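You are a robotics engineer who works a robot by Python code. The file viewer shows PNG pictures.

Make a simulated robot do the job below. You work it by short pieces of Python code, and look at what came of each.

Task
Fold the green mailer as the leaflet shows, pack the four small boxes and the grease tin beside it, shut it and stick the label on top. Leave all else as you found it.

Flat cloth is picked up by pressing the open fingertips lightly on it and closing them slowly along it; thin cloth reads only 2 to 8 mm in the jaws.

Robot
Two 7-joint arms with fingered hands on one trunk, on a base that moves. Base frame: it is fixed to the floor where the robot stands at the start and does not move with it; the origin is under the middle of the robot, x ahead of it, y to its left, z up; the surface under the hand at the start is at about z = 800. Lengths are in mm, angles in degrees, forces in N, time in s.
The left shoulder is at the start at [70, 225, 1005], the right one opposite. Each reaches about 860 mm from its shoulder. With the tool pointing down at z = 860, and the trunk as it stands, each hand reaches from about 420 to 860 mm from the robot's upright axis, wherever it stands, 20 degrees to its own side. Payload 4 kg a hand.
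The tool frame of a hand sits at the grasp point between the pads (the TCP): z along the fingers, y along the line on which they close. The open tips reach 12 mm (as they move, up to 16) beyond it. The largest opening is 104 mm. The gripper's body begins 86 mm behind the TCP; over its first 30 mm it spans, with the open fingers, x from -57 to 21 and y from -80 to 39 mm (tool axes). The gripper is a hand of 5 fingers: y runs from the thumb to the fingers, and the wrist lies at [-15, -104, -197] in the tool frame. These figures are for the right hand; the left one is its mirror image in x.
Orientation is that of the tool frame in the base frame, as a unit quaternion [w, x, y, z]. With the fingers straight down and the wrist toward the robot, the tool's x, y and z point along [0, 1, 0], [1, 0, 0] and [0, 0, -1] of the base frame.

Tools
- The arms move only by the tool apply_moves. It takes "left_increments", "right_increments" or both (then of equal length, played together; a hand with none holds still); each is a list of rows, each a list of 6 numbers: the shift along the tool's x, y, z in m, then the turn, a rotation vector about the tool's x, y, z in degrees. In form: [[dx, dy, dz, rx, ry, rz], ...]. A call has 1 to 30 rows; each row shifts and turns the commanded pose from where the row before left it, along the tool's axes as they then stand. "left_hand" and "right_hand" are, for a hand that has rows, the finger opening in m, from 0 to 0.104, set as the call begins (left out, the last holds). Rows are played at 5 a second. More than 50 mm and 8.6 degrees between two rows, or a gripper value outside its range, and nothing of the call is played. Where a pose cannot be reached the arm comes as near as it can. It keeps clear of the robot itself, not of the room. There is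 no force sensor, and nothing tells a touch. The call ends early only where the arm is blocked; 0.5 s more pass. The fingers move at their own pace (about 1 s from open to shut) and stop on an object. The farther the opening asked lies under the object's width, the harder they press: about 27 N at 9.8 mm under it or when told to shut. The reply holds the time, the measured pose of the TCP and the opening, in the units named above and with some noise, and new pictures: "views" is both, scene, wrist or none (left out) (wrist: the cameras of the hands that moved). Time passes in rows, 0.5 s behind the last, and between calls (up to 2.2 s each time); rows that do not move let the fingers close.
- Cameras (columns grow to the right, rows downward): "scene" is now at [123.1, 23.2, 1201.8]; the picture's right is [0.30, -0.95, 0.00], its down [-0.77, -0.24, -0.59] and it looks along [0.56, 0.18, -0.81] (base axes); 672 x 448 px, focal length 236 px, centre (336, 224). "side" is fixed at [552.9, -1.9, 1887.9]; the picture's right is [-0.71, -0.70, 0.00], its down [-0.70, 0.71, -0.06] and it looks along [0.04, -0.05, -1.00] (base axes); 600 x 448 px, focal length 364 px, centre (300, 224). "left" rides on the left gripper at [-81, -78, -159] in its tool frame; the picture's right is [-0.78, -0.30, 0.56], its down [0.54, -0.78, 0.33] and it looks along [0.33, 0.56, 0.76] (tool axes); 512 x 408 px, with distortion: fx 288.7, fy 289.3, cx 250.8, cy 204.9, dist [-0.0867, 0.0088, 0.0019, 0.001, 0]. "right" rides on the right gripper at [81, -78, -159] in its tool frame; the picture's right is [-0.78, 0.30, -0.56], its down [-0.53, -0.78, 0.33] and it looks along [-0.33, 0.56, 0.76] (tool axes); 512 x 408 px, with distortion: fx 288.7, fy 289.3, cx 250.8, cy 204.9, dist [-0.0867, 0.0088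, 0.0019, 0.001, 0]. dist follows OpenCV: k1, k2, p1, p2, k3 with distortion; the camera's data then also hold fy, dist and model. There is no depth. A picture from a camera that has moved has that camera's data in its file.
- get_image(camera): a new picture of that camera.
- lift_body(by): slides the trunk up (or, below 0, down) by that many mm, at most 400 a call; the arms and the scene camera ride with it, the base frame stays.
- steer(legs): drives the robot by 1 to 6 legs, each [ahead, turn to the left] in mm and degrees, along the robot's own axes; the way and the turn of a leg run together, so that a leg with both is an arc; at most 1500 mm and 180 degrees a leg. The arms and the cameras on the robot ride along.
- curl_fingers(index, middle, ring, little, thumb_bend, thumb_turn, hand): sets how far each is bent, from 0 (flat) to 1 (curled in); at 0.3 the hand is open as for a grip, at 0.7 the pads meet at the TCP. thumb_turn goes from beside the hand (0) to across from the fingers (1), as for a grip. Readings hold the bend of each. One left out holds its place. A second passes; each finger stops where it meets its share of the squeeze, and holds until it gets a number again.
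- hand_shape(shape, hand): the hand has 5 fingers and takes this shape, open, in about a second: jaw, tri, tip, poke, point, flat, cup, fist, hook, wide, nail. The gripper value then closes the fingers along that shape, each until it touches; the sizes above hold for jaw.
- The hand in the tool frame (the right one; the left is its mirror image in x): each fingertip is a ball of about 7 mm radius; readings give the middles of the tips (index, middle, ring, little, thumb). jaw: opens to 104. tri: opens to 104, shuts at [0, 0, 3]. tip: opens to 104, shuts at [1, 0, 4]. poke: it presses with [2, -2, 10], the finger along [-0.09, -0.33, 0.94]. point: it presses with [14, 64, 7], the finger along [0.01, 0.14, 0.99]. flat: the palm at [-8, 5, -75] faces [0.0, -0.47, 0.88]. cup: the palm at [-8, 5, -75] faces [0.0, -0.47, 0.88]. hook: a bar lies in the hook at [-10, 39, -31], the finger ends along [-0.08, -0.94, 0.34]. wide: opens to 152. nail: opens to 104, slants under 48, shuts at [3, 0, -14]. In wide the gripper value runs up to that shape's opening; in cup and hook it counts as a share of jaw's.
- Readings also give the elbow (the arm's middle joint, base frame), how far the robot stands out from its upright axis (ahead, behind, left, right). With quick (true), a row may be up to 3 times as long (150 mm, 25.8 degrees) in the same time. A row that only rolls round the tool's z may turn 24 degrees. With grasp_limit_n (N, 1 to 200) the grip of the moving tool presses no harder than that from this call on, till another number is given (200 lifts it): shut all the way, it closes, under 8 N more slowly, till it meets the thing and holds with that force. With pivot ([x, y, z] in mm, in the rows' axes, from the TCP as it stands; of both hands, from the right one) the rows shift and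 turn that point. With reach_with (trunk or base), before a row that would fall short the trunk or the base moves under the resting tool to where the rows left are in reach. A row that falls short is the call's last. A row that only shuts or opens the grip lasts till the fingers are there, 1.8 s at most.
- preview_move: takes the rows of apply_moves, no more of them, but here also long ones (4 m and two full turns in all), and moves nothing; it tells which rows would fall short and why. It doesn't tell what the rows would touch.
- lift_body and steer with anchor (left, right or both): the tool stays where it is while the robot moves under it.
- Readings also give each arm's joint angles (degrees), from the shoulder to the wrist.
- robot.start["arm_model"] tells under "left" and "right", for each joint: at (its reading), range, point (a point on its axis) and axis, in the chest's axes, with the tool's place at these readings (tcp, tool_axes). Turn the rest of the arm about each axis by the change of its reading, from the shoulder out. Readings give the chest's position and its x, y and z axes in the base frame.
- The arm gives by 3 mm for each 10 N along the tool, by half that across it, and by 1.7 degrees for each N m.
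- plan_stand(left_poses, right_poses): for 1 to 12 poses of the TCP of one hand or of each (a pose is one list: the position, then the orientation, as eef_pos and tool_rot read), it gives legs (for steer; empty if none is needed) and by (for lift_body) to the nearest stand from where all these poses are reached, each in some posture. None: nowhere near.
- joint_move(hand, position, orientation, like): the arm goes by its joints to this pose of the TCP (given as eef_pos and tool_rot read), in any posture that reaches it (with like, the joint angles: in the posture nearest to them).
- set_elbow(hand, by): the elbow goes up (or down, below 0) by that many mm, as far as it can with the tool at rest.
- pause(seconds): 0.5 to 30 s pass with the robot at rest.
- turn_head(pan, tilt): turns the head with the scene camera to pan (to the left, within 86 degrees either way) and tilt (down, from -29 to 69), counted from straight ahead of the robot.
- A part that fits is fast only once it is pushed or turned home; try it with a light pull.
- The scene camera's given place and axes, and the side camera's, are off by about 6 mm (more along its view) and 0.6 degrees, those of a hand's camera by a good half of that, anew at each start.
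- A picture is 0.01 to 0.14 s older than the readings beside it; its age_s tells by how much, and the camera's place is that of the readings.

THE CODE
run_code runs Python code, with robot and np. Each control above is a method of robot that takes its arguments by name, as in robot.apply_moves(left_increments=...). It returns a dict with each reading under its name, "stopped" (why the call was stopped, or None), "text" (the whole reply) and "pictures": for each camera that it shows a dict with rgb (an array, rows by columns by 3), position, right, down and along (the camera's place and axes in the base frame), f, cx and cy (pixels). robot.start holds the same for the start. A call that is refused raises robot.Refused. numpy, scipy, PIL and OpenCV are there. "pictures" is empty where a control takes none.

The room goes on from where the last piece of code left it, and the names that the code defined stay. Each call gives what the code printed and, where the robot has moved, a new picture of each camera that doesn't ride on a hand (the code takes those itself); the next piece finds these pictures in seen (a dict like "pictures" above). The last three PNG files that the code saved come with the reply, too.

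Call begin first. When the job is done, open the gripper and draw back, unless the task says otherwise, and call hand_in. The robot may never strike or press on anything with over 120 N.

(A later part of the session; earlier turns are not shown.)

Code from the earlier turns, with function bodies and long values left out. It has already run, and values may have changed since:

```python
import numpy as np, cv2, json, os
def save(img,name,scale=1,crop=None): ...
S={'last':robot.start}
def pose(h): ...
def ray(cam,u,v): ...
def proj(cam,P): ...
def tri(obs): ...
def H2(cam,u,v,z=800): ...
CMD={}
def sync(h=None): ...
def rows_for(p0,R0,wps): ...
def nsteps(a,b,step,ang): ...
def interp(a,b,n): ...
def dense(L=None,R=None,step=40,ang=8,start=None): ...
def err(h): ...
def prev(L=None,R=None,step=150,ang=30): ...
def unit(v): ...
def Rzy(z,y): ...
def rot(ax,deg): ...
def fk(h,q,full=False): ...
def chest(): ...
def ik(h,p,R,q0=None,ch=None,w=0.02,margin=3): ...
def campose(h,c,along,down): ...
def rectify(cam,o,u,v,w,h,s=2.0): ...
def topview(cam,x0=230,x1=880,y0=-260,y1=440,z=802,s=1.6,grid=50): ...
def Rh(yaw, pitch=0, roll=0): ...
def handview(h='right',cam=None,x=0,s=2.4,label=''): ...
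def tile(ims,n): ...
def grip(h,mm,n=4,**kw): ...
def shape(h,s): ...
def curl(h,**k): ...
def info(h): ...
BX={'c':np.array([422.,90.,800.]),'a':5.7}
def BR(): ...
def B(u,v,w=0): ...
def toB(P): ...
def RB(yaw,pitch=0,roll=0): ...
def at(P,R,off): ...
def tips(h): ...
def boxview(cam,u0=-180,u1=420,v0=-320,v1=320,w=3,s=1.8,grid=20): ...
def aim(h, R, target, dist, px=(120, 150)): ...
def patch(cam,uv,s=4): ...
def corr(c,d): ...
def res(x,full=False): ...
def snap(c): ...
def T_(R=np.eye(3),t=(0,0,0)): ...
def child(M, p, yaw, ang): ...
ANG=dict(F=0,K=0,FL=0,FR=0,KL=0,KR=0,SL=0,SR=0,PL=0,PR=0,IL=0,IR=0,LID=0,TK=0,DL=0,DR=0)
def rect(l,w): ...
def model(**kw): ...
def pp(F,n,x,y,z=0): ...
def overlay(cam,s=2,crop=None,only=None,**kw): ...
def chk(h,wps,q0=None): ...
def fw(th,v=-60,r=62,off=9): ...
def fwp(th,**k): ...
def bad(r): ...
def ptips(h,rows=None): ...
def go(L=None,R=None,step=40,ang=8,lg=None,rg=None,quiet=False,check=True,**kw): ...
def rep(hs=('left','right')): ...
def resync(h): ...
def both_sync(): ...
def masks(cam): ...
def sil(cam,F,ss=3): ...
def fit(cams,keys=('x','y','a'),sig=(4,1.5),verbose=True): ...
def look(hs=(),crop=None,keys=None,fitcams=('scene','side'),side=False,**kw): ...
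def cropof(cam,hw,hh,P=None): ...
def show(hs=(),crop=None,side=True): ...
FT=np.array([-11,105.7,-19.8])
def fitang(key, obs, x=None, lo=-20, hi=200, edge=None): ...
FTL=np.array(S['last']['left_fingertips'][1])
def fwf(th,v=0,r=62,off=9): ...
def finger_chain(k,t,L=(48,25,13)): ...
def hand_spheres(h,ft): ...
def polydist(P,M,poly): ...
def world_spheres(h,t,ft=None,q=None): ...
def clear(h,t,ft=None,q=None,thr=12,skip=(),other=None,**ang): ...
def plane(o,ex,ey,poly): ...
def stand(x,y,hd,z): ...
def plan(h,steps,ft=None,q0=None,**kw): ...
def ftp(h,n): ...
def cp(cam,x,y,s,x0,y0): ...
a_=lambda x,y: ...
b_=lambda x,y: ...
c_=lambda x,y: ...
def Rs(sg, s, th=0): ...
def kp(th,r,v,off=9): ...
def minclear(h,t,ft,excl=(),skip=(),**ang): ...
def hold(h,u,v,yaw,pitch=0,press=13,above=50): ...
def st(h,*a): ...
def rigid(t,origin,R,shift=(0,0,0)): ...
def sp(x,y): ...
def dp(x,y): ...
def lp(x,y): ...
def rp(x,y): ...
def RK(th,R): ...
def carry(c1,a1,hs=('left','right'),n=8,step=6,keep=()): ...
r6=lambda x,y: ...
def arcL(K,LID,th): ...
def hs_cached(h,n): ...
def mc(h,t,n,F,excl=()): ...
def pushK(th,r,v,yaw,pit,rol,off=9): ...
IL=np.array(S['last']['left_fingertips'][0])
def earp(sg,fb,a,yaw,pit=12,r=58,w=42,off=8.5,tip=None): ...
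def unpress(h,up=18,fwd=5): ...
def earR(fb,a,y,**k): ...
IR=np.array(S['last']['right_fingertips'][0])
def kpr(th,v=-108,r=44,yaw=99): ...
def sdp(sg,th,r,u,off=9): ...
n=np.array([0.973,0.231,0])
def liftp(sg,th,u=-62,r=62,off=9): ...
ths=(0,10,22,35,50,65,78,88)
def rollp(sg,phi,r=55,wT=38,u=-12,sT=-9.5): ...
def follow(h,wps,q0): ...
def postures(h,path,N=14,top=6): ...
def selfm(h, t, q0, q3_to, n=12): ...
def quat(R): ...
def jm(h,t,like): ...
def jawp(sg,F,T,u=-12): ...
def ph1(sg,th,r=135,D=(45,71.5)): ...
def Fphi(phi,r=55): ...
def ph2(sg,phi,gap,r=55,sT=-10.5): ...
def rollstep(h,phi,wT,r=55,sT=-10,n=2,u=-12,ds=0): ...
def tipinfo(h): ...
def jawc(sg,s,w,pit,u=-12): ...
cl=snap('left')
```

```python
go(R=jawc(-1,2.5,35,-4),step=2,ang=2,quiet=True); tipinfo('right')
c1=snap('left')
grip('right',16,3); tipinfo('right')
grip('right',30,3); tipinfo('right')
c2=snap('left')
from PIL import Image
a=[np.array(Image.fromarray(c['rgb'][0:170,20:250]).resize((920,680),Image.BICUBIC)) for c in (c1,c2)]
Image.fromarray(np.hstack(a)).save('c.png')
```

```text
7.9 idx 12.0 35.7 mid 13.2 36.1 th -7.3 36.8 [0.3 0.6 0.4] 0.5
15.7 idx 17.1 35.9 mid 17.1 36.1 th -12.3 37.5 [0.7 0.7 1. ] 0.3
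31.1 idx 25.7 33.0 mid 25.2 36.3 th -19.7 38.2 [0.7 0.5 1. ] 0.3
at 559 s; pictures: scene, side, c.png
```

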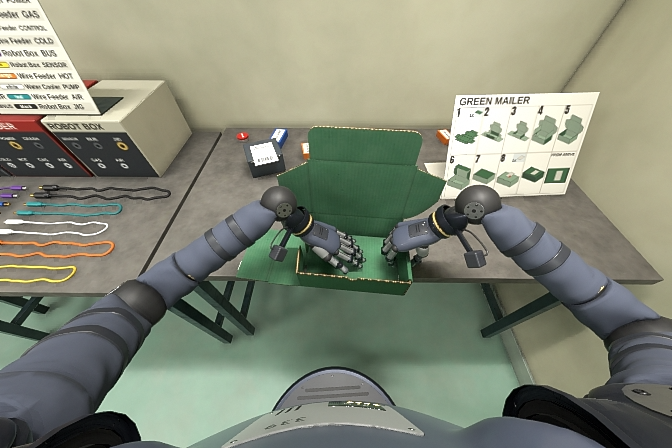

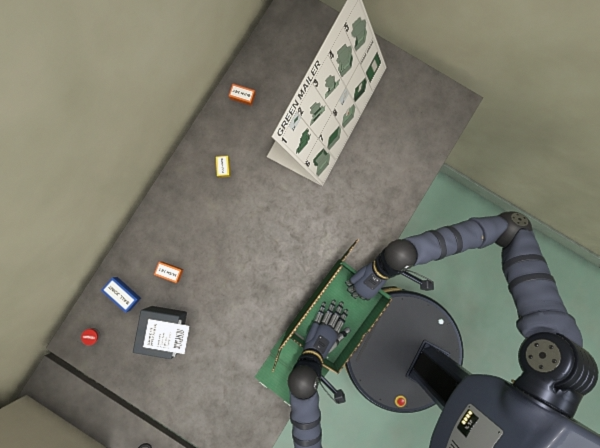

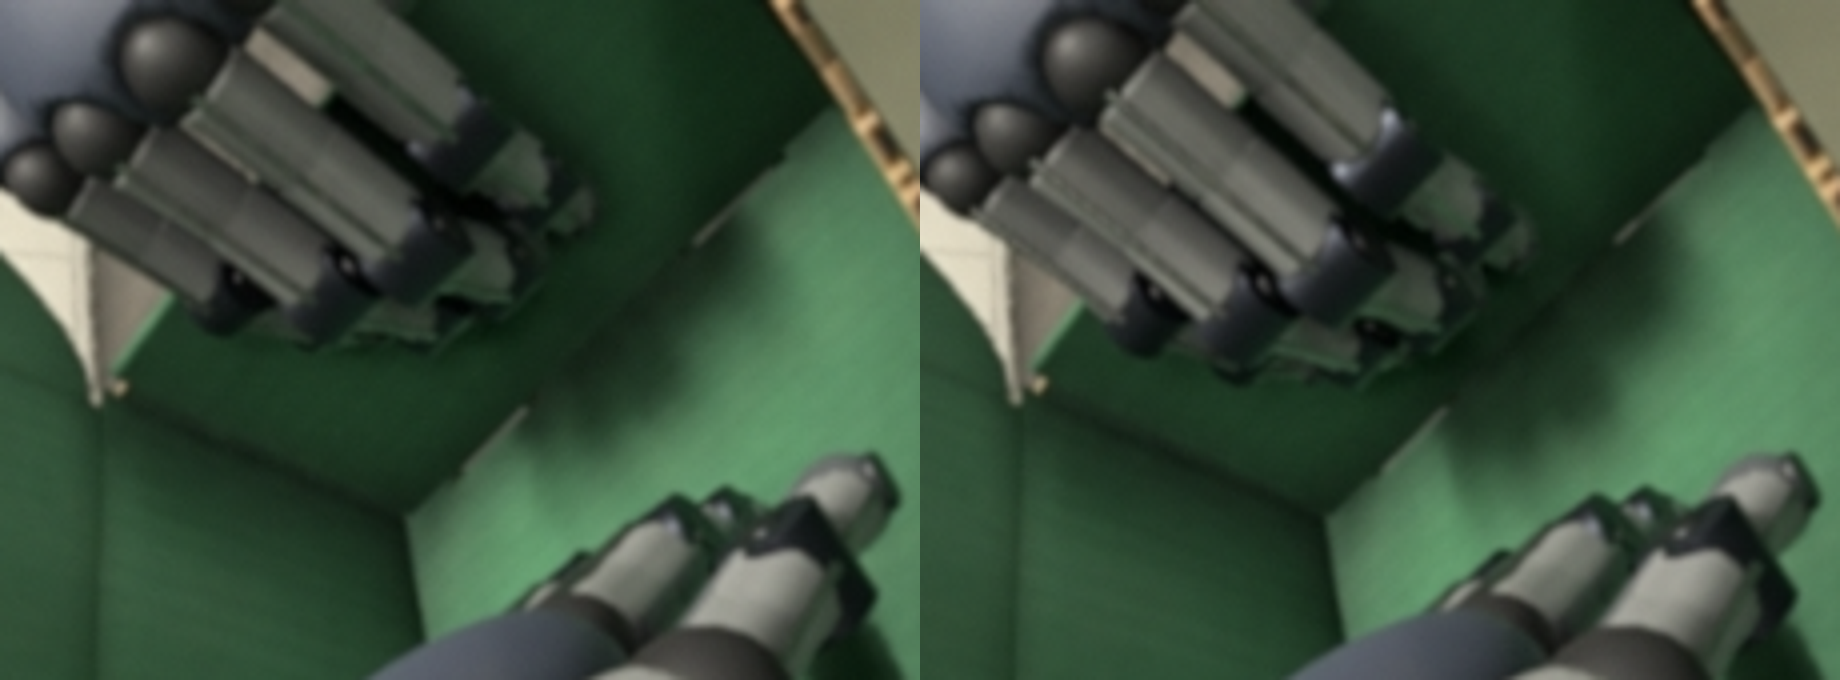

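```python
ANG.update(SR=90,PR=90,IR=90,FR=90,KR=90)
go(R=jawc(-1,2.5,36,0),step=3,quiet=True)
grip('right',4,4); tipinfo('right')
# lighten the left press
go(L=(CMD['left'][0]+np.array([0,0,8.]),CMD['left'][1]),step=4,quiet=True); st('left')
piv=B(0,-20,0); da=9.5
c1=piv+rot([0,0,1],da)@(BX['c']-piv)
print(clear('left',pose('left'),thr=20))
carry(c1,BX['a']+da,n=6,step=4)
st('left'); tipinfo('right')
look(hs=('right','left'),keys=('x','y','a','F','K'))
for v in (-127,0,190,290): print(v,'edge u',round((295.3-B(0,v,0)@n)/(BR()[:,0]@n),1))
```

```text
8.2 idx 12.4 36.1 mid 12.1 36.5 th -8.2 36.2 [-0.5 -0.3 -0.1] 0.3
[ 1.3 -3.3  4. ] 1.6 [[-19.3, -19.1, 15.7], [-47.3, 16.8, 42.6]] [-39.6, 57.1, -46.9]
floor:middleT-2,ringT+5,indexT+6 table:middleT+0,ringT+7,indexT+8
left B [-23.4  79.5   2.7] err [ 3.  -0.8  3. ] 1.5 gap 96.1 q [ 41  24 -56 106  61 -80 -26]
right B [   3.2 -123.7   40.4] err [-2.2  1.4  0.9] 0.4 gap 6.6 q [ 28  49 -32 110  87 -81 -52]
[ 2.8 -1.3  3. ] 1.5 [[-17.2, -17.2, 14.4], [-45.4, 18.5, 41.4]] [-39.6, 57.1, -46.9]
6.6 idx 14.7 37.5 mid 13.7 36.4 th -6.3 37.9 [-1.9  1.7  0.9] 0.4
fit {'x': 345.1, 'y': 57.6, 'a': 13.0, 'F': 91.3, 'K': 87.0}
-127 edge u -52.9
0 edge u -53.8
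190 edge u -55.1
290 edge u -55.8
at 565 s; pictures: scene, side, a.png, b.png
```

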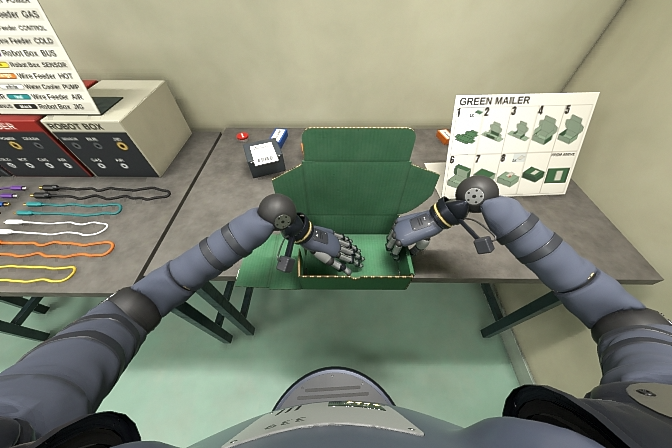

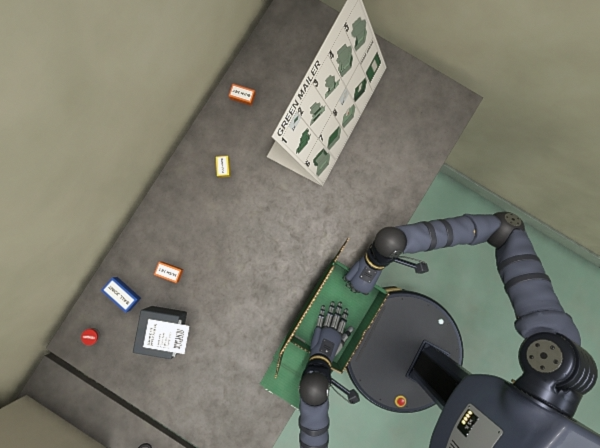

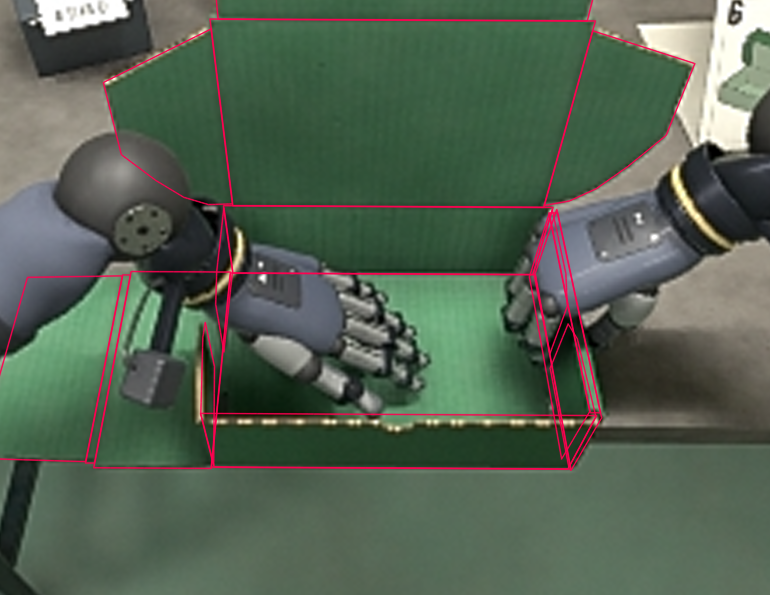

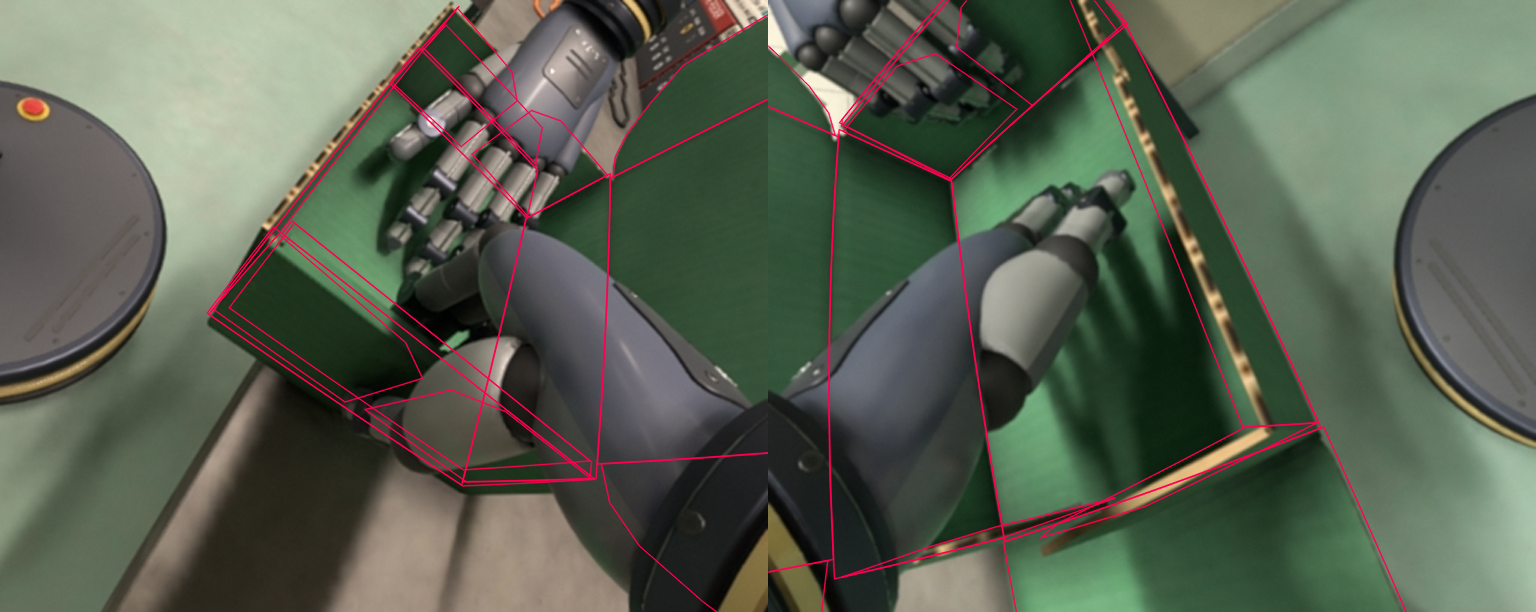

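```python
ANG['F']=88
unpress('left')
tipinfo('right')
look(keys=('x','y','a'))
for v in (-127,0,190,290): print(v,'edge u',round((295.3-B(0,v,0)@n)/(BR()[:,0]@n),1))
```

```text
6.7 idx 11.4 36.5 mid 11.6 35.5 th -8.9 36.7 [0.9 0.5 0. ] 0.3
fit {'x': 347.6, 'y': 57.6, 'a': 13.6}
-127 edge u -56.8
0 edge u -56.2
190 edge u -55.5
290 edge u -55.0
at 567 s; pictures: scene, side, a.png
```

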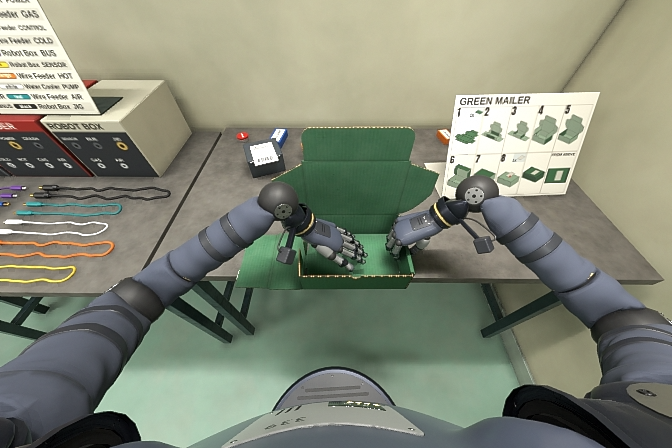

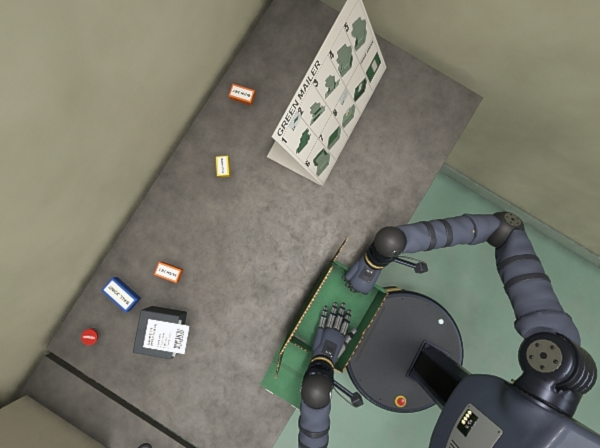

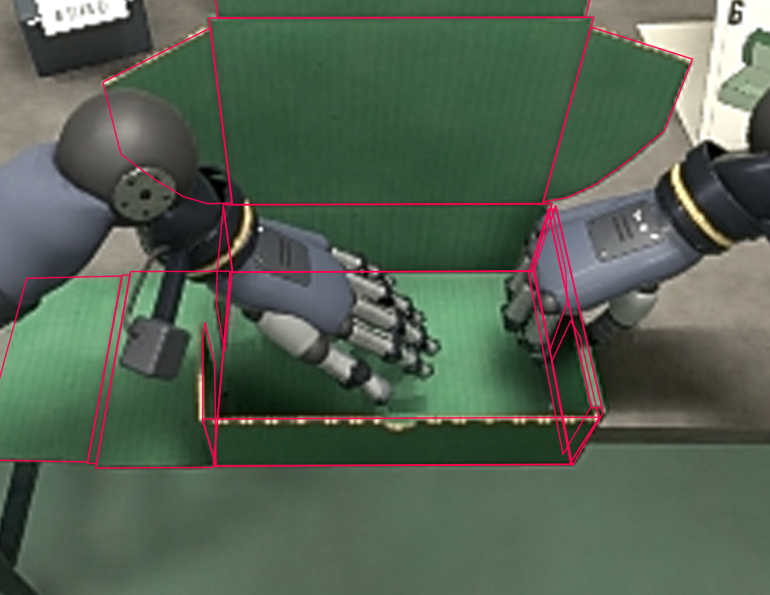

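```python
pv=tips('right')[[0,1,4]].mean(0)
go(R=rigid(CMD['right'],pv,rot([0,0,1],7)),step=4,ang=1.5)
look(keys=('x','y','a'))
for v in (-127,0,190,290): print(v,'edge u',round((295.3-B(0,v,0)@n)/(BR()[:,0]@n),1))
```

```text
right B [ -11.7 -125.6   39.2] err [ 0.8  0.2 -0.3] 0.3 gap 6.5 q [ 31  48 -34 108  89 -85 -59]
fit {'x': 347.5, 'y': 57.5, 'a': 13.6}
-127 edge u -56.7
0 edge u -56.1
190 edge u -55.2
290 edge u -54.7
at 568 s; pictures: scene, side, a.png
```

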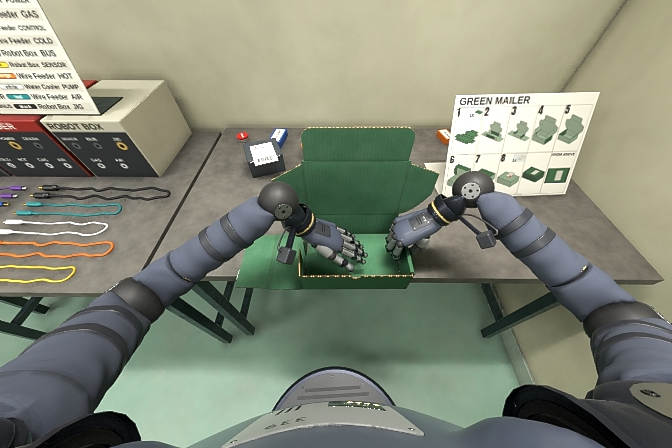

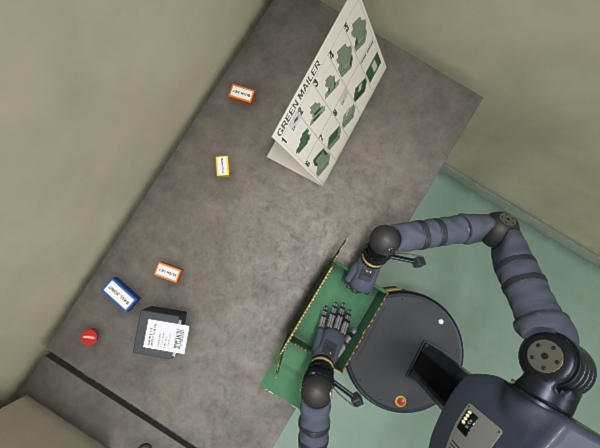

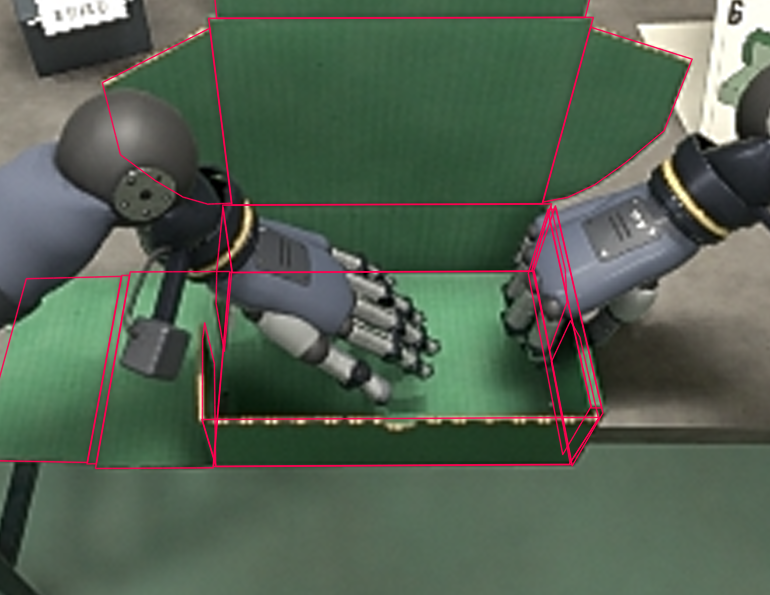

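```python
go(R=rigid(CMD['right'],pv,rot([0,0,1],-7)),step=4,ang=3,quiet=True)
tp=toB(tips('left')); print(tp.round(1))
du=-(83.5-7.5)-tp[4,0]-7.5
t=(CMD['left'][0]+BR()[:,0]*du+np.array([0,0,-12.]),CMD['left'][1])
print(du,clear('left',t,thr=10))
go(L=t,step=5)
go(L=(CMD['left'][0]+BR()[:,0]*15,CMD['left'][1]),step=8,quiet=True)
BX['a']+=3; BX['c']=BX['c']-6*BR()[:,0]
look(keys=('x','y','a'))
for v in (-127,0,190,290): print(v,'edge u',round((295.3-B(0,v,0)@n)/(BR()[:,0]@n),1))
```

```text
[[-30.  -22.3  41.6]
 [ -6.  -29.8  34.2]
 [ 14.5 -19.6  40.2]
 [ 36.    0.8  55.5]
 [-59.8  11.2  69.7]]
-23.72150639004147 F:thumbT-4,thumbM-1,thumbP+10
left B [-46.9  76.9  20.7] err [-0.  -0.1  0. ] 0.2 gap 96.1 q [ 41  24 -57 112  61 -84 -21]
fit {'x': 345.0, 'y': 57.3, 'a': 14.5}
-127 edge u -56.2
0 edge u -53.6
190 edge u -49.7
290 edge u -47.6
at 572 s; pictures: scene, side, a.png
```

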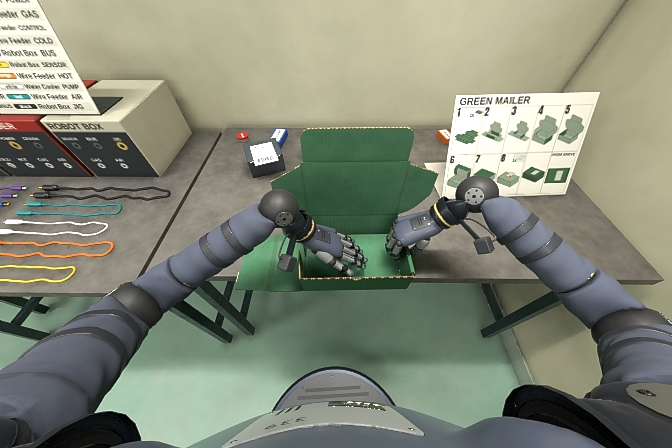

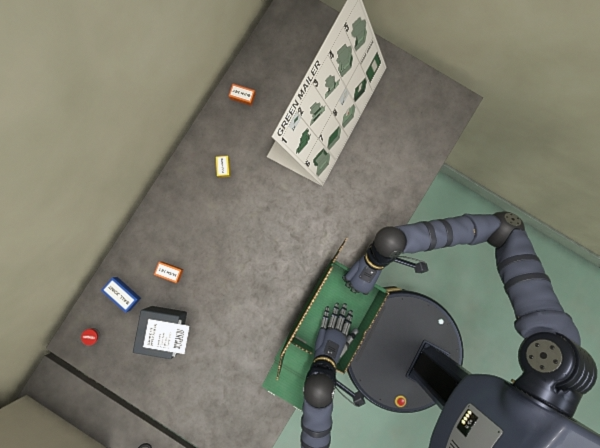

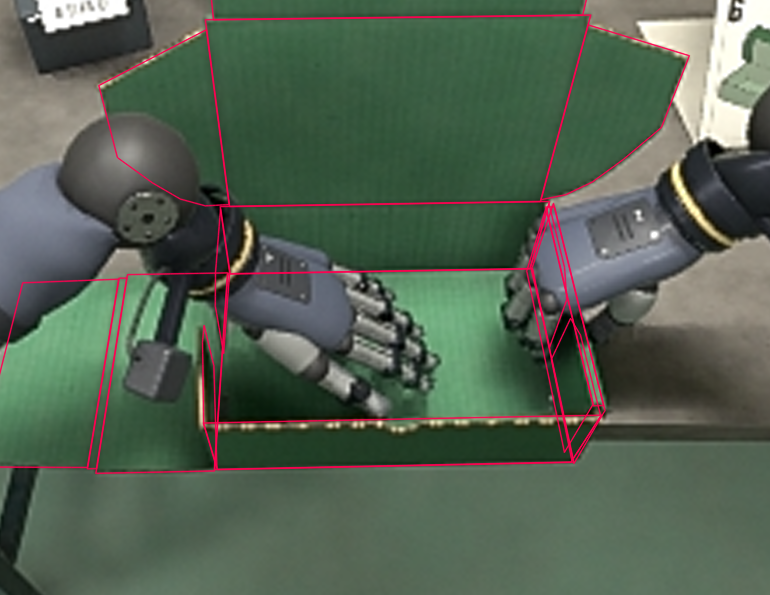

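```python
p,R=CMD['left']
outL=[(p+np.array([0,0,50.])+BR()[:,0]*5,R),(p+np.array([0,0,95.])+BR()[:,1]*25,R),at(B(-30,150,150),RB(-88,0),FTL)]
plan('left',[(t,{}) for t in outL],other=world_spheres('right',pose('right')),thr=14)
go(L=outL,step=30)
grip('right',34,3)
p,R=CMD['right']
go(R=[(p+np.array([0,0,75.]),R)],step=20)
seq=[at(B(2,-30,125),RB(90,-6),FT),at(B(2,26,80),RB(90,-9),FT),at(B(2,26,20),RB(90,-9),FT),at(B(2,26,9),RB(90,-9),FT)]
plan('right',[(t,{}) for t in seq],ft=ftp('right','flat'),other=world_spheres('left',pose('left')),thr=20)
_=prev(R=seq)
```

```text
[-23  77  71] [ 47  23 -54 111  66 -89 -19]  
[-28 102 116] [ 50  26 -50 115  72 -94 -17]  
[-44 256 131] [ 34  51 -25 120  93 -89 -39]  
left B [-44.  257.5 129.2] err [ 0.4  1.4 -1.6] 0.3 gap 96.1 q [ 36  54 -28 120  94 -86 -40]
right B [ -12.7 -124.3  113. ] err [-0.3  1.4 -1.5] 0.3 gap 32.5 q [ 36  50 -30 114  93 -88 -45]
[  -9 -137  116] [ 39  51 -32 115  89 -91 -40]  
[ -9 -81  77] [ 40  42 -40 115  78 -90 -34]  
[ -9 -81  17] [ 34  42 -43 111  72 -84 -39]  floor:middleT+10,ringT+15,indexT+16 table:middleT+12,ringT+17,indexT+18
[ -9 -81   6] [ 33  42 -43 110  72 -82 -40]  floor:middleT-1,ringT+4,indexT+5 PR:thumbP+17 IR:thumbP+17 table:middleT+1,ringT+6,indexT+7
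every row is in reach
right fingertips at the last pose, as now bent (base frame): [[345.0, -3.0, 798.0], [362.0, 1.0, 798.0], [378.0, 6.0, 802.0], [390.0, 13.0, 814.0], [363.0, -48.0, 807.0]]
at 578 s; pictures: scene, side
```

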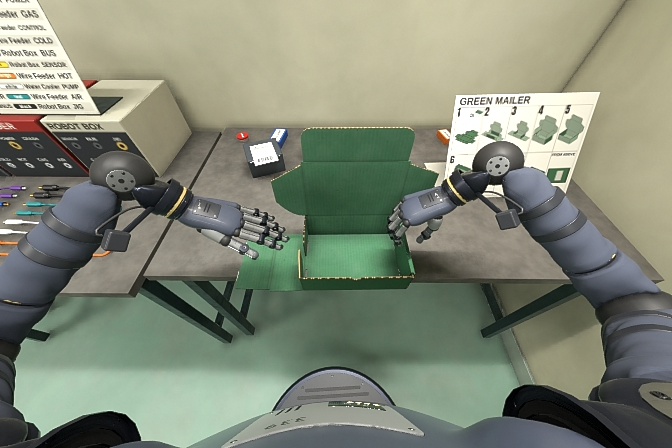

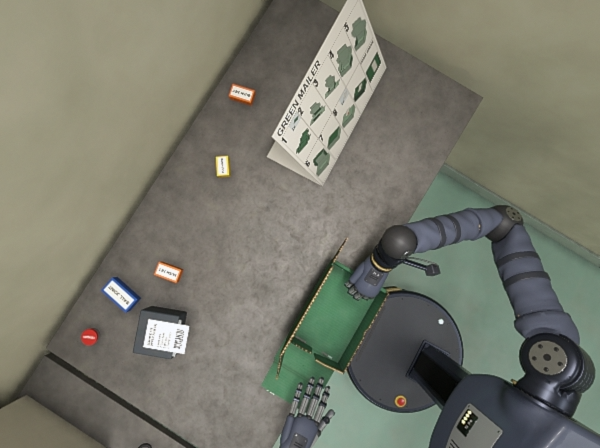

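```python
shape('right','flat')
go(R=[at(B(2,-20,125),RB(90,-8),FT),at(B(4,28,80),RB(90,-11),FT),at(B(4,28,20),RB(90,-11),FT)],step=25)
go(R=at(B(4,28,9-15),RB(90,-11),FT),step=6)
st('right'); print(clear('right',pose('right'),thr=20))
shape('left','point'); curl('left',index=0,thumb_bend=1,thumb_turn=1); info('left'); print(IL)
look(hs=('right','left'),keys=('x','y','a'))
```

```text
right B [ -8.  -79.7  22.3] err [-1.  -0.2  1.6] 0.2 gap 0.0 q [ 36  41 -44 112  72 -85 -37]
right B [ -5.8 -78.9   0.2] err [1.2 0.7 5.5] 2.2 gap 0.0 q [ 33  42 -44 110  71 -81 -41]
[1.2 0.7 5.5] 2.2 [[-17.2, 20.6, 9.9], [-47.0, -16.7, 37.7]] [41.2, 55.4, -47.0]
floor:middleT-1,ringT+0,indexT+0 SR:cuff+18 PR:thumbP+15,cuff+17 IR:thumbP+15,cuff+17 table:middleT+1,ringT+2,indexT+2
fingers 45.8 [0.0, 1.0, 0.98, 0.98, 1.0, 0.93] [[-13.1, 95.9, -25.2], [10.0, -6.6, -58.3], [24.7, -9.8, -60.4], [36.6, -10.1, -63.4], [-11.5, 36.5, -34.3]]
[-12.   96.2 -23.3]
fit {'x': 344.9, 'y': 60.2, 'a': 14.5}
at 585 s; pictures: scene, side, a.png, b.png
```

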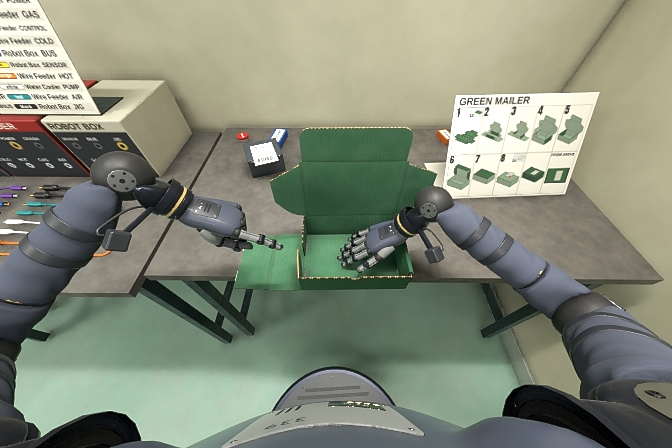

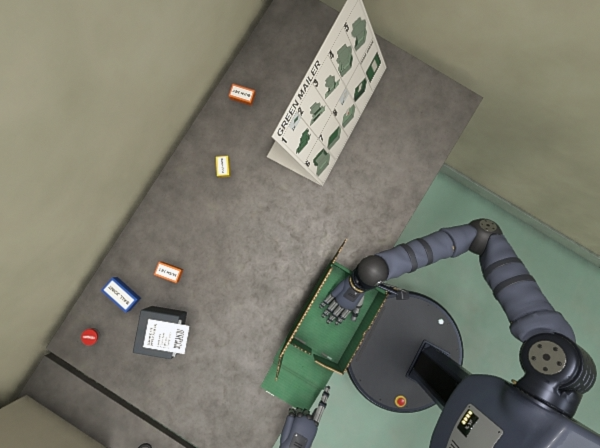

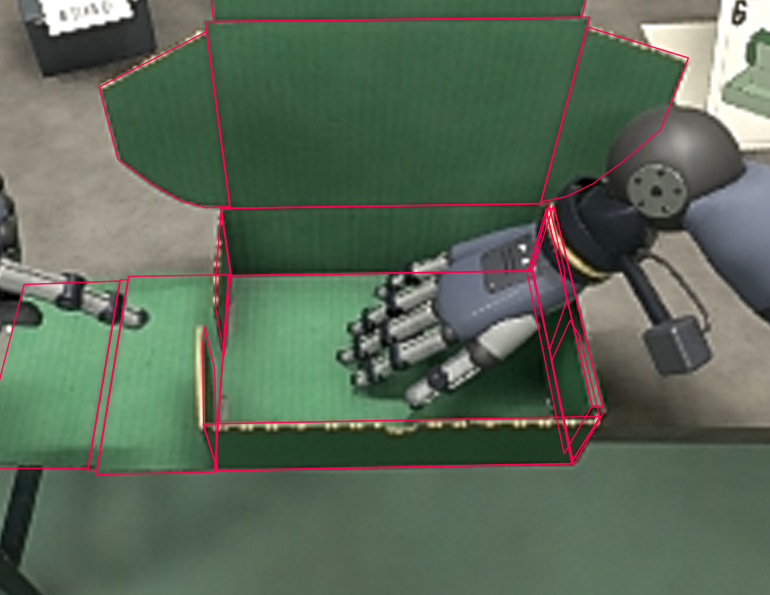

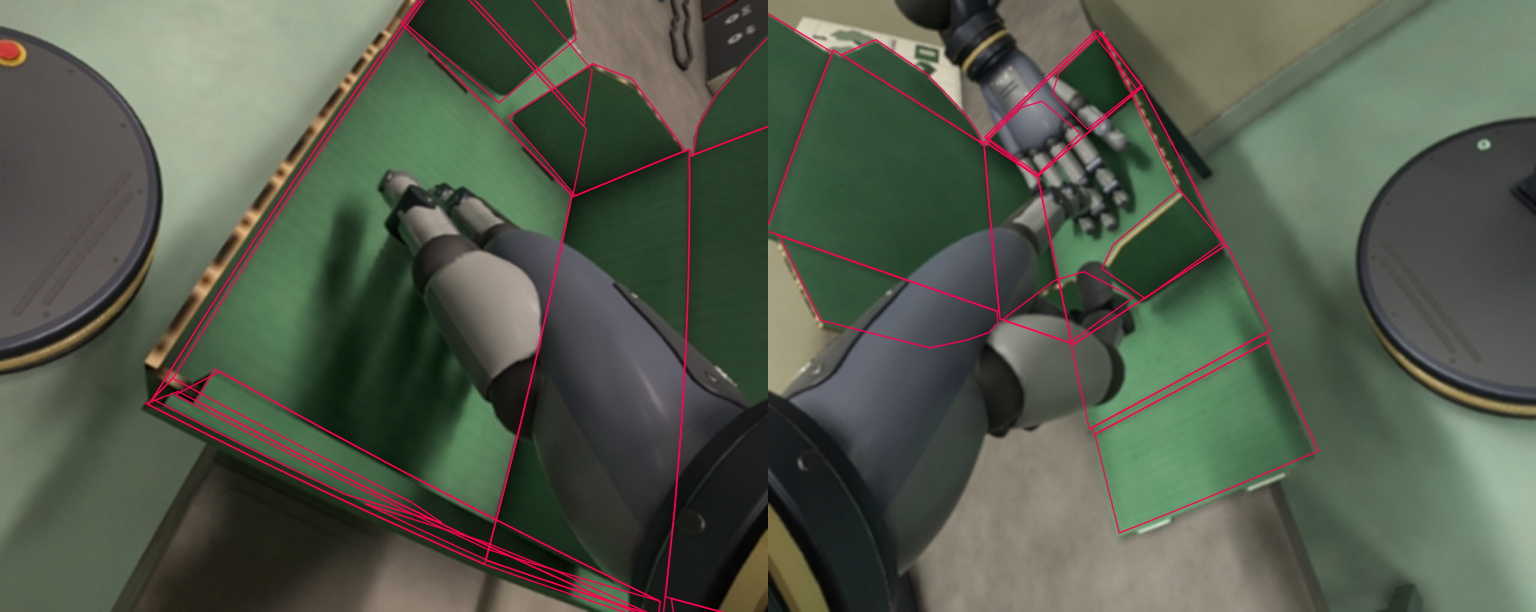

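```python
IL=np.array([-12.3,96.1,-25.3]); ANG['FL']=83; ANG['KL']=89
def earL(fb,a,y,**k): return earp(1,fb,a,y,tip=IL,**k)
ap=[at(B(-30,175,95),RB(-86,8),IL),earL(-1,72,86,off=16,w=40)]
w=[earL(-1,a,y,w=40) for a,y in ((90,88),(112,90),(128,92),(138,93))]
oth=world_spheres('right',pose('right'))
plan('left',[(t,{}) for t in ap]+[(t,{'FL':a}) for t,a in zip(w,(90,112,128,138))],ft=ftp('left','index'),other=oth,thr=10)
M=model()
print(type(M), list(M.keys()) if isinstance(M,dict) else len(M))
```

```text
[-24 267  57] [ 23  53 -26 110  95 -76 -55]  
[-30 248  -5] [ 17  49 -28 106  94 -70 -64]  
[-19 223  -5] [ 21  45 -31 104  91 -72 -62]  FL:indexT-1,indexM+8
[-17 200  -5] [ 23  42 -33 103  89 -72 -61]  FL:indexT-1,indexM+8
[-20 184  -5] [ 24  40 -35 103  88 -73 -61]  FL:indexT-1,indexM+7
[-24 176  -5] [ 24  39 -36 104  88 -73 -61]  FL:indexT-1,indexM+6
<class 'dict'> ['floor', 'F', 'K', 'FL', 'FR', 'KL', 'KR', 'SL', 'PL', 'IL', 'SR', 'PR', 'IR', 'LID', 'TK', 'DL', 'DR']
at 585 s; pictures: none, as the robot has not moved
```

```python
go(L=ap,step=25)
go(L=w,step=10,ang=5); st('left')
go(L=[earL(-1,112,90,off=11,w=40),earL(-1,92,88,off=12,w=40),earL(-1,72,86,off=16,w=42)],step=12)
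look(hs=('right','left'),FL=90)
print(M['DL'])
```

```text
left B [-30.  246.9  -4.5] err [ 0.2 -0.6  0.2] 0.3 gap 45.8 q [ 17  48 -27 105  93 -71 -63]
left B [-24.  178.   -4.4] err [0.5 2.4 0.3] 0.4 gap 46.0 q [ 24  39 -35 104  88 -74 -61]
[0.5 2.4 0.3] 0.4 [[-41.5, 89.5, 40.9], [-36.9, 150.3, 36.9]] [-11.5, 36.5, -34.3]
left B [-31.6 248.5  -1.6] err [-1.4  1.   1.1] 0.5 gap 45.5 q [ 16  49 -27 106  94 -70 -64]
(array([[ -0.55,  -0.07,  -0.83, 401.4 ],
       [  0.84,  -0.02,  -0.55, 196.65],
       [  0.02,  -1.  ,   0.07, 882.39],
       [  0.  ,   0.  ,   0.  ,   1.  ]]), [(0, -2), (18, -7), (35, -20), (52, -42), (71, -72), (71, -132), (0, -156)])
at 591 s; pictures: scene, side, a.png, b.png
```

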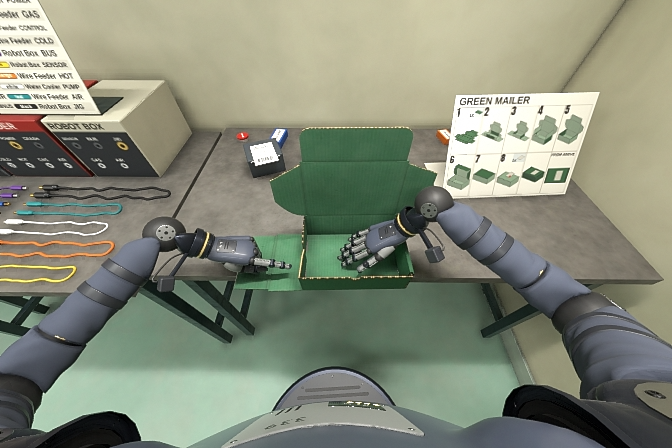

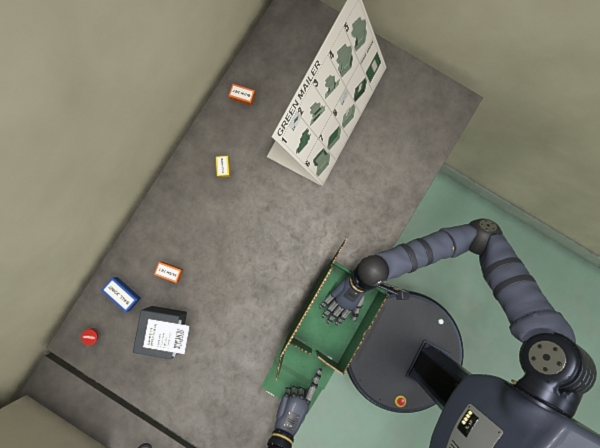

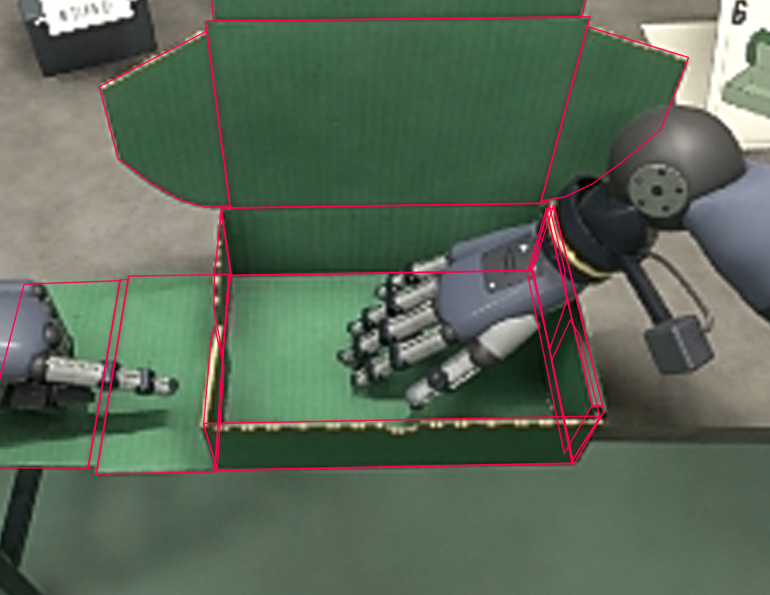

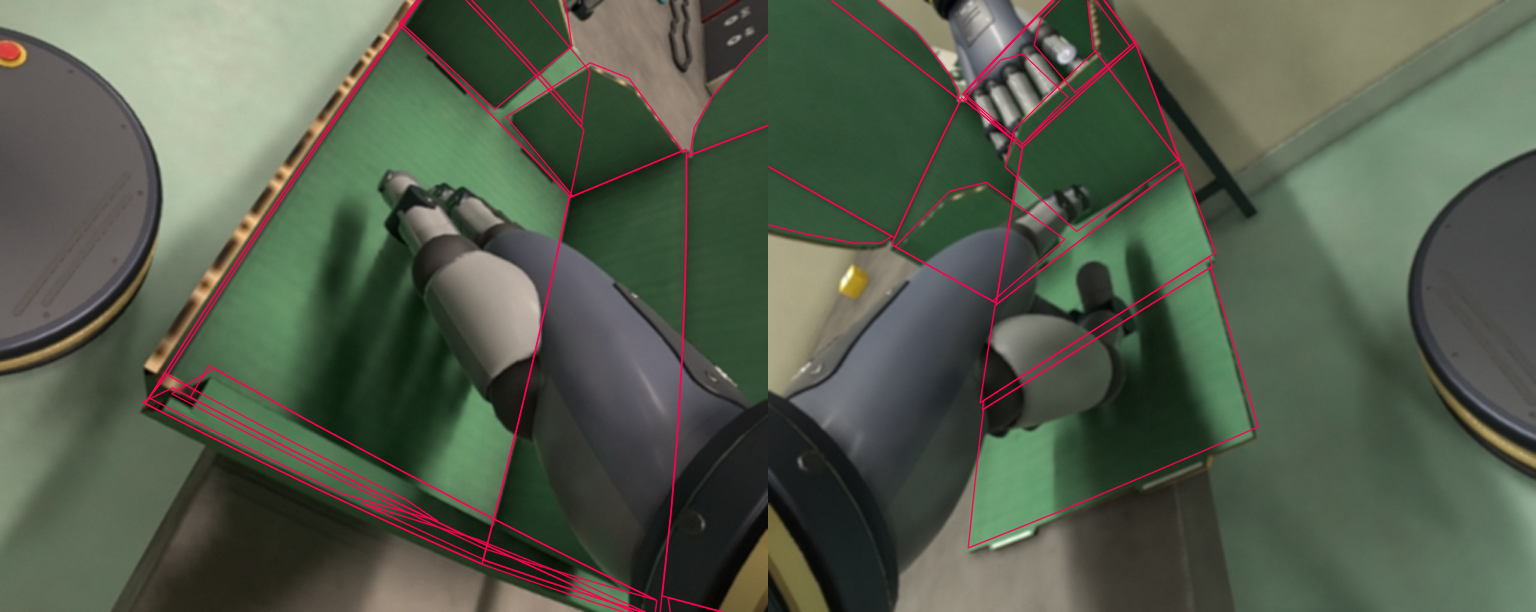

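```python
def dlp(a,x=55,y=-90,z=8.5): return pp(model(DL=a),'DL',x,y,z)
print(toB(dlp(19)),toB(dlp(0)))
Rr=RB(-62,20)
ap=[at(B(-10,185,120),RB(-76,15),IL),at(dlp(19,z=30),Rr,IL)]
w=[at(dlp(a),Rr,IL) for a in (19,8,-4,-12)]
plan('left',[(t,{}) for t in ap]+[(t,{'DL':a}) for t,a in zip(w,(19,8,-4,-12))],ft=ftp('left','index'),other=oth,thr=10)
go(L=ap,step=30); go(L=w,step=5); st('left')
go(L=at(dlp(19,z=35),Rr,IL),step=12)
look(hs=('left',),keys=('K','LID','DL'),DL=5,LID=-4)
```

```text
[ 69.23 167.24 173.99] [ 86.64 173.   172.76]
[-19 272  71] [ 15  55 -18 113  98 -67 -52]  
[ 21 238 119] [ 19  51 -18 118  87 -61 -31]  
[ 42 245 117] [ 23  49 -19 113  88 -62 -34]  DL:indexT+0,indexM+1
[ 52 249 117] [ 24  49 -19 110  88 -63 -35]  DL:indexT-1,indexM+3
[ 63 251 116] [ 26  48 -20 108  89 -64 -37]  DL:indexT-1,indexM+4
[ 71 251 115] [ 27  47 -21 106  88 -64 -37]  DL:indexT-1,indexM+6
left B [ 20.8 238.  118.1] err [-0.7 -0.1 -0.7] 0.3 gap 45.5 q [ 20  52 -19 118  88 -59 -32]
left B [ 70.5 252.2 116.1] err [-0.3  0.8  0.8] 0.6 gap 41.5 q [ 27  48 -21 106  89 -63 -38]
[-0.3  0.8  0.8] 0.6 [[97.2, 176.3, 164.6], [70.5, 227.0, 160.9]] [-11.5, 36.5, -34.3]
left B [ 17.5 236.2 118.4] err [ 0.7 -0.2 -0.7] 0.0 gap 45.5 q [ 19  53 -18 118  88 -59 -31]
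fit {'K': 83.5, 'LID': 0.7, 'DL': 10.9}
at 598 s; pictures: scene, side, a.png, b.png
```

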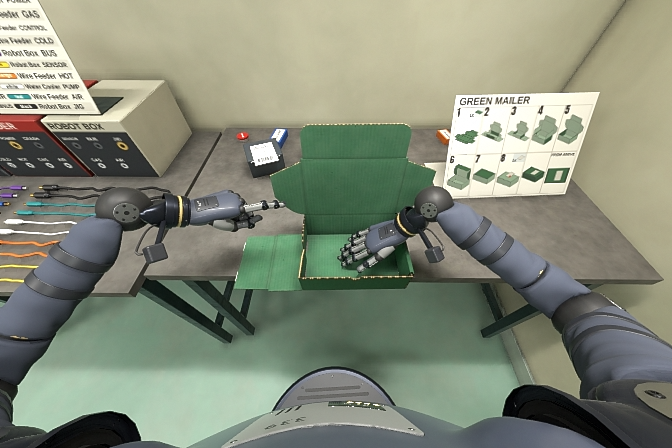

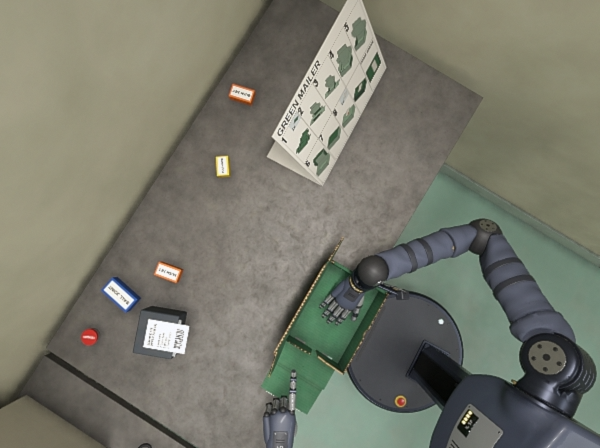

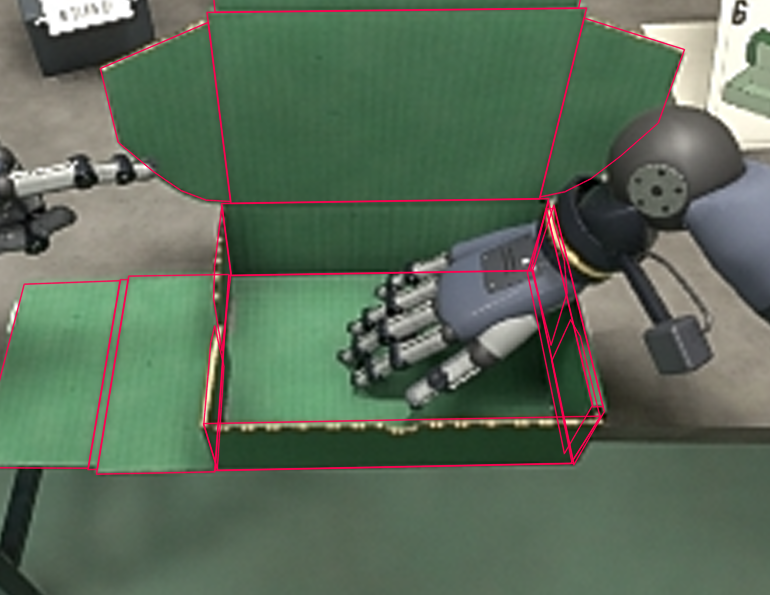

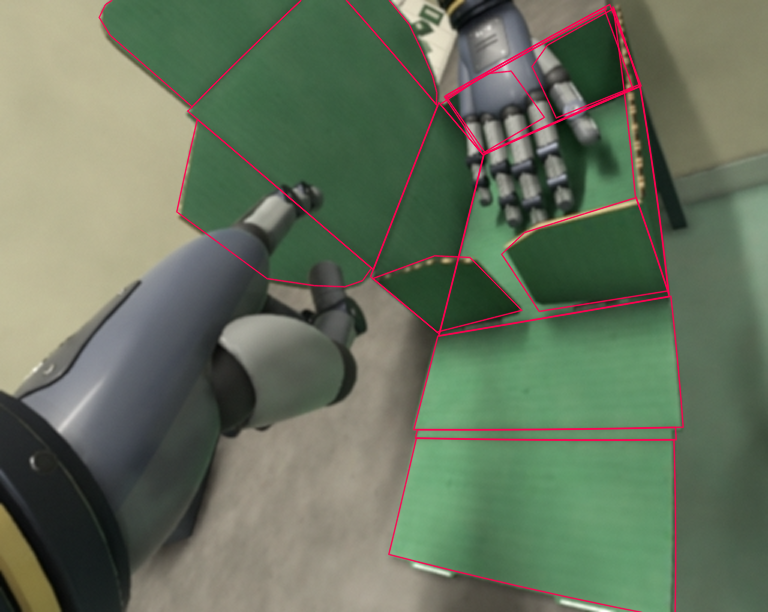

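```python
def liftp(sg,th,u=-66,r=62,off=9):
    s=min(max(th,0)/70.,1)
    return at(sdp(sg,th,r,u+16*s,off),RB(-sg*(46+26*s),42-24*s),IR*np.array([-sg,1,1]))
appr=[at(B(-60,190,130),RB(-66,18),IL),at(B(-140,190,90),RB(-66,18),IL),at(B(-135,190,10),RB(-56,32),IL),at(B(-120,189,-17),RB(-46,42),IL),liftp(1,-8)]
w=[liftp(1,t) for t in ths]
plan('left',[(t,{}) for t in appr]+[(t,{'SL':a}) for t,a in zip(w,ths)],ft=ftp('left','index'),other=oth,thr=6)
_=prev(L=appr+w)
```

```text
[-83 271  76] [-13  74  -7 129 103 -40 -48]  
[-163  271   36] [  3  96 -50 136 143 -11 -94]  
[-163  253  -62] [ -38   62  -15  118  150  -20 -123]  
[-149  237 -100] [ -38   41  -13  107  152  -29 -135]  
[ -95  235 -100] [ -27   43  -18  104  151  -26 -129]  SL:indexM+6
[-95 237 -91] [ -28   44  -18  105  151  -25 -129]  SL:indexM-3,indexT-2,indexP+1 PL:indexM-3,indexP+1,indexT+5 IL:indexM+0,indexP+1
[-93 243 -77] [ -24   52  -21  109  151  -22 -123]  SL:indexM-2,indexT-1,indexP+3 PL:indexM-1,indexP+0,indexT+5 IL:indexM+0,indexP+1 table:indexT+4
[-89 248 -59] [ -18   61  -28  112  149  -19 -116]  SL:indexT+0,indexM+0 PL:indexM+2,indexP+4,indexT+5 IL:indexM+3,indexP+4
[-84 250 -41] [  -6   68  -38  115  144  -18 -104]  SL:indexT+0,indexM+2 PL:indexM+5 table:littleP+3,littleM+4
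[-76 248 -21] [ 10  72 -50 117 127 -20 -83]  SL:indexT+0,indexM+4
[-67 243  -3] [ 21  72 -54 118 111 -29 -64]  SL:indexT-1,indexM+6
[-64 232   6] [ 26  70 -56 119 105 -32 -57]  SL:indexT-1
[-64 221   9] [ 27  69 -57 120 101 -32 -53]  FL:indexT+3 SL:indexT-1
every row is in reach
left fingertips at the last pose, as now bent (base frame): [[263.0, 182.0, 862.0], [223.0, 285.0, 861.0], [234.0, 296.0, 862.0], [243.0, 304.0, 866.0], [231.0, 233.0, 852.0]]
at 598 s; pictures: scene, side
```

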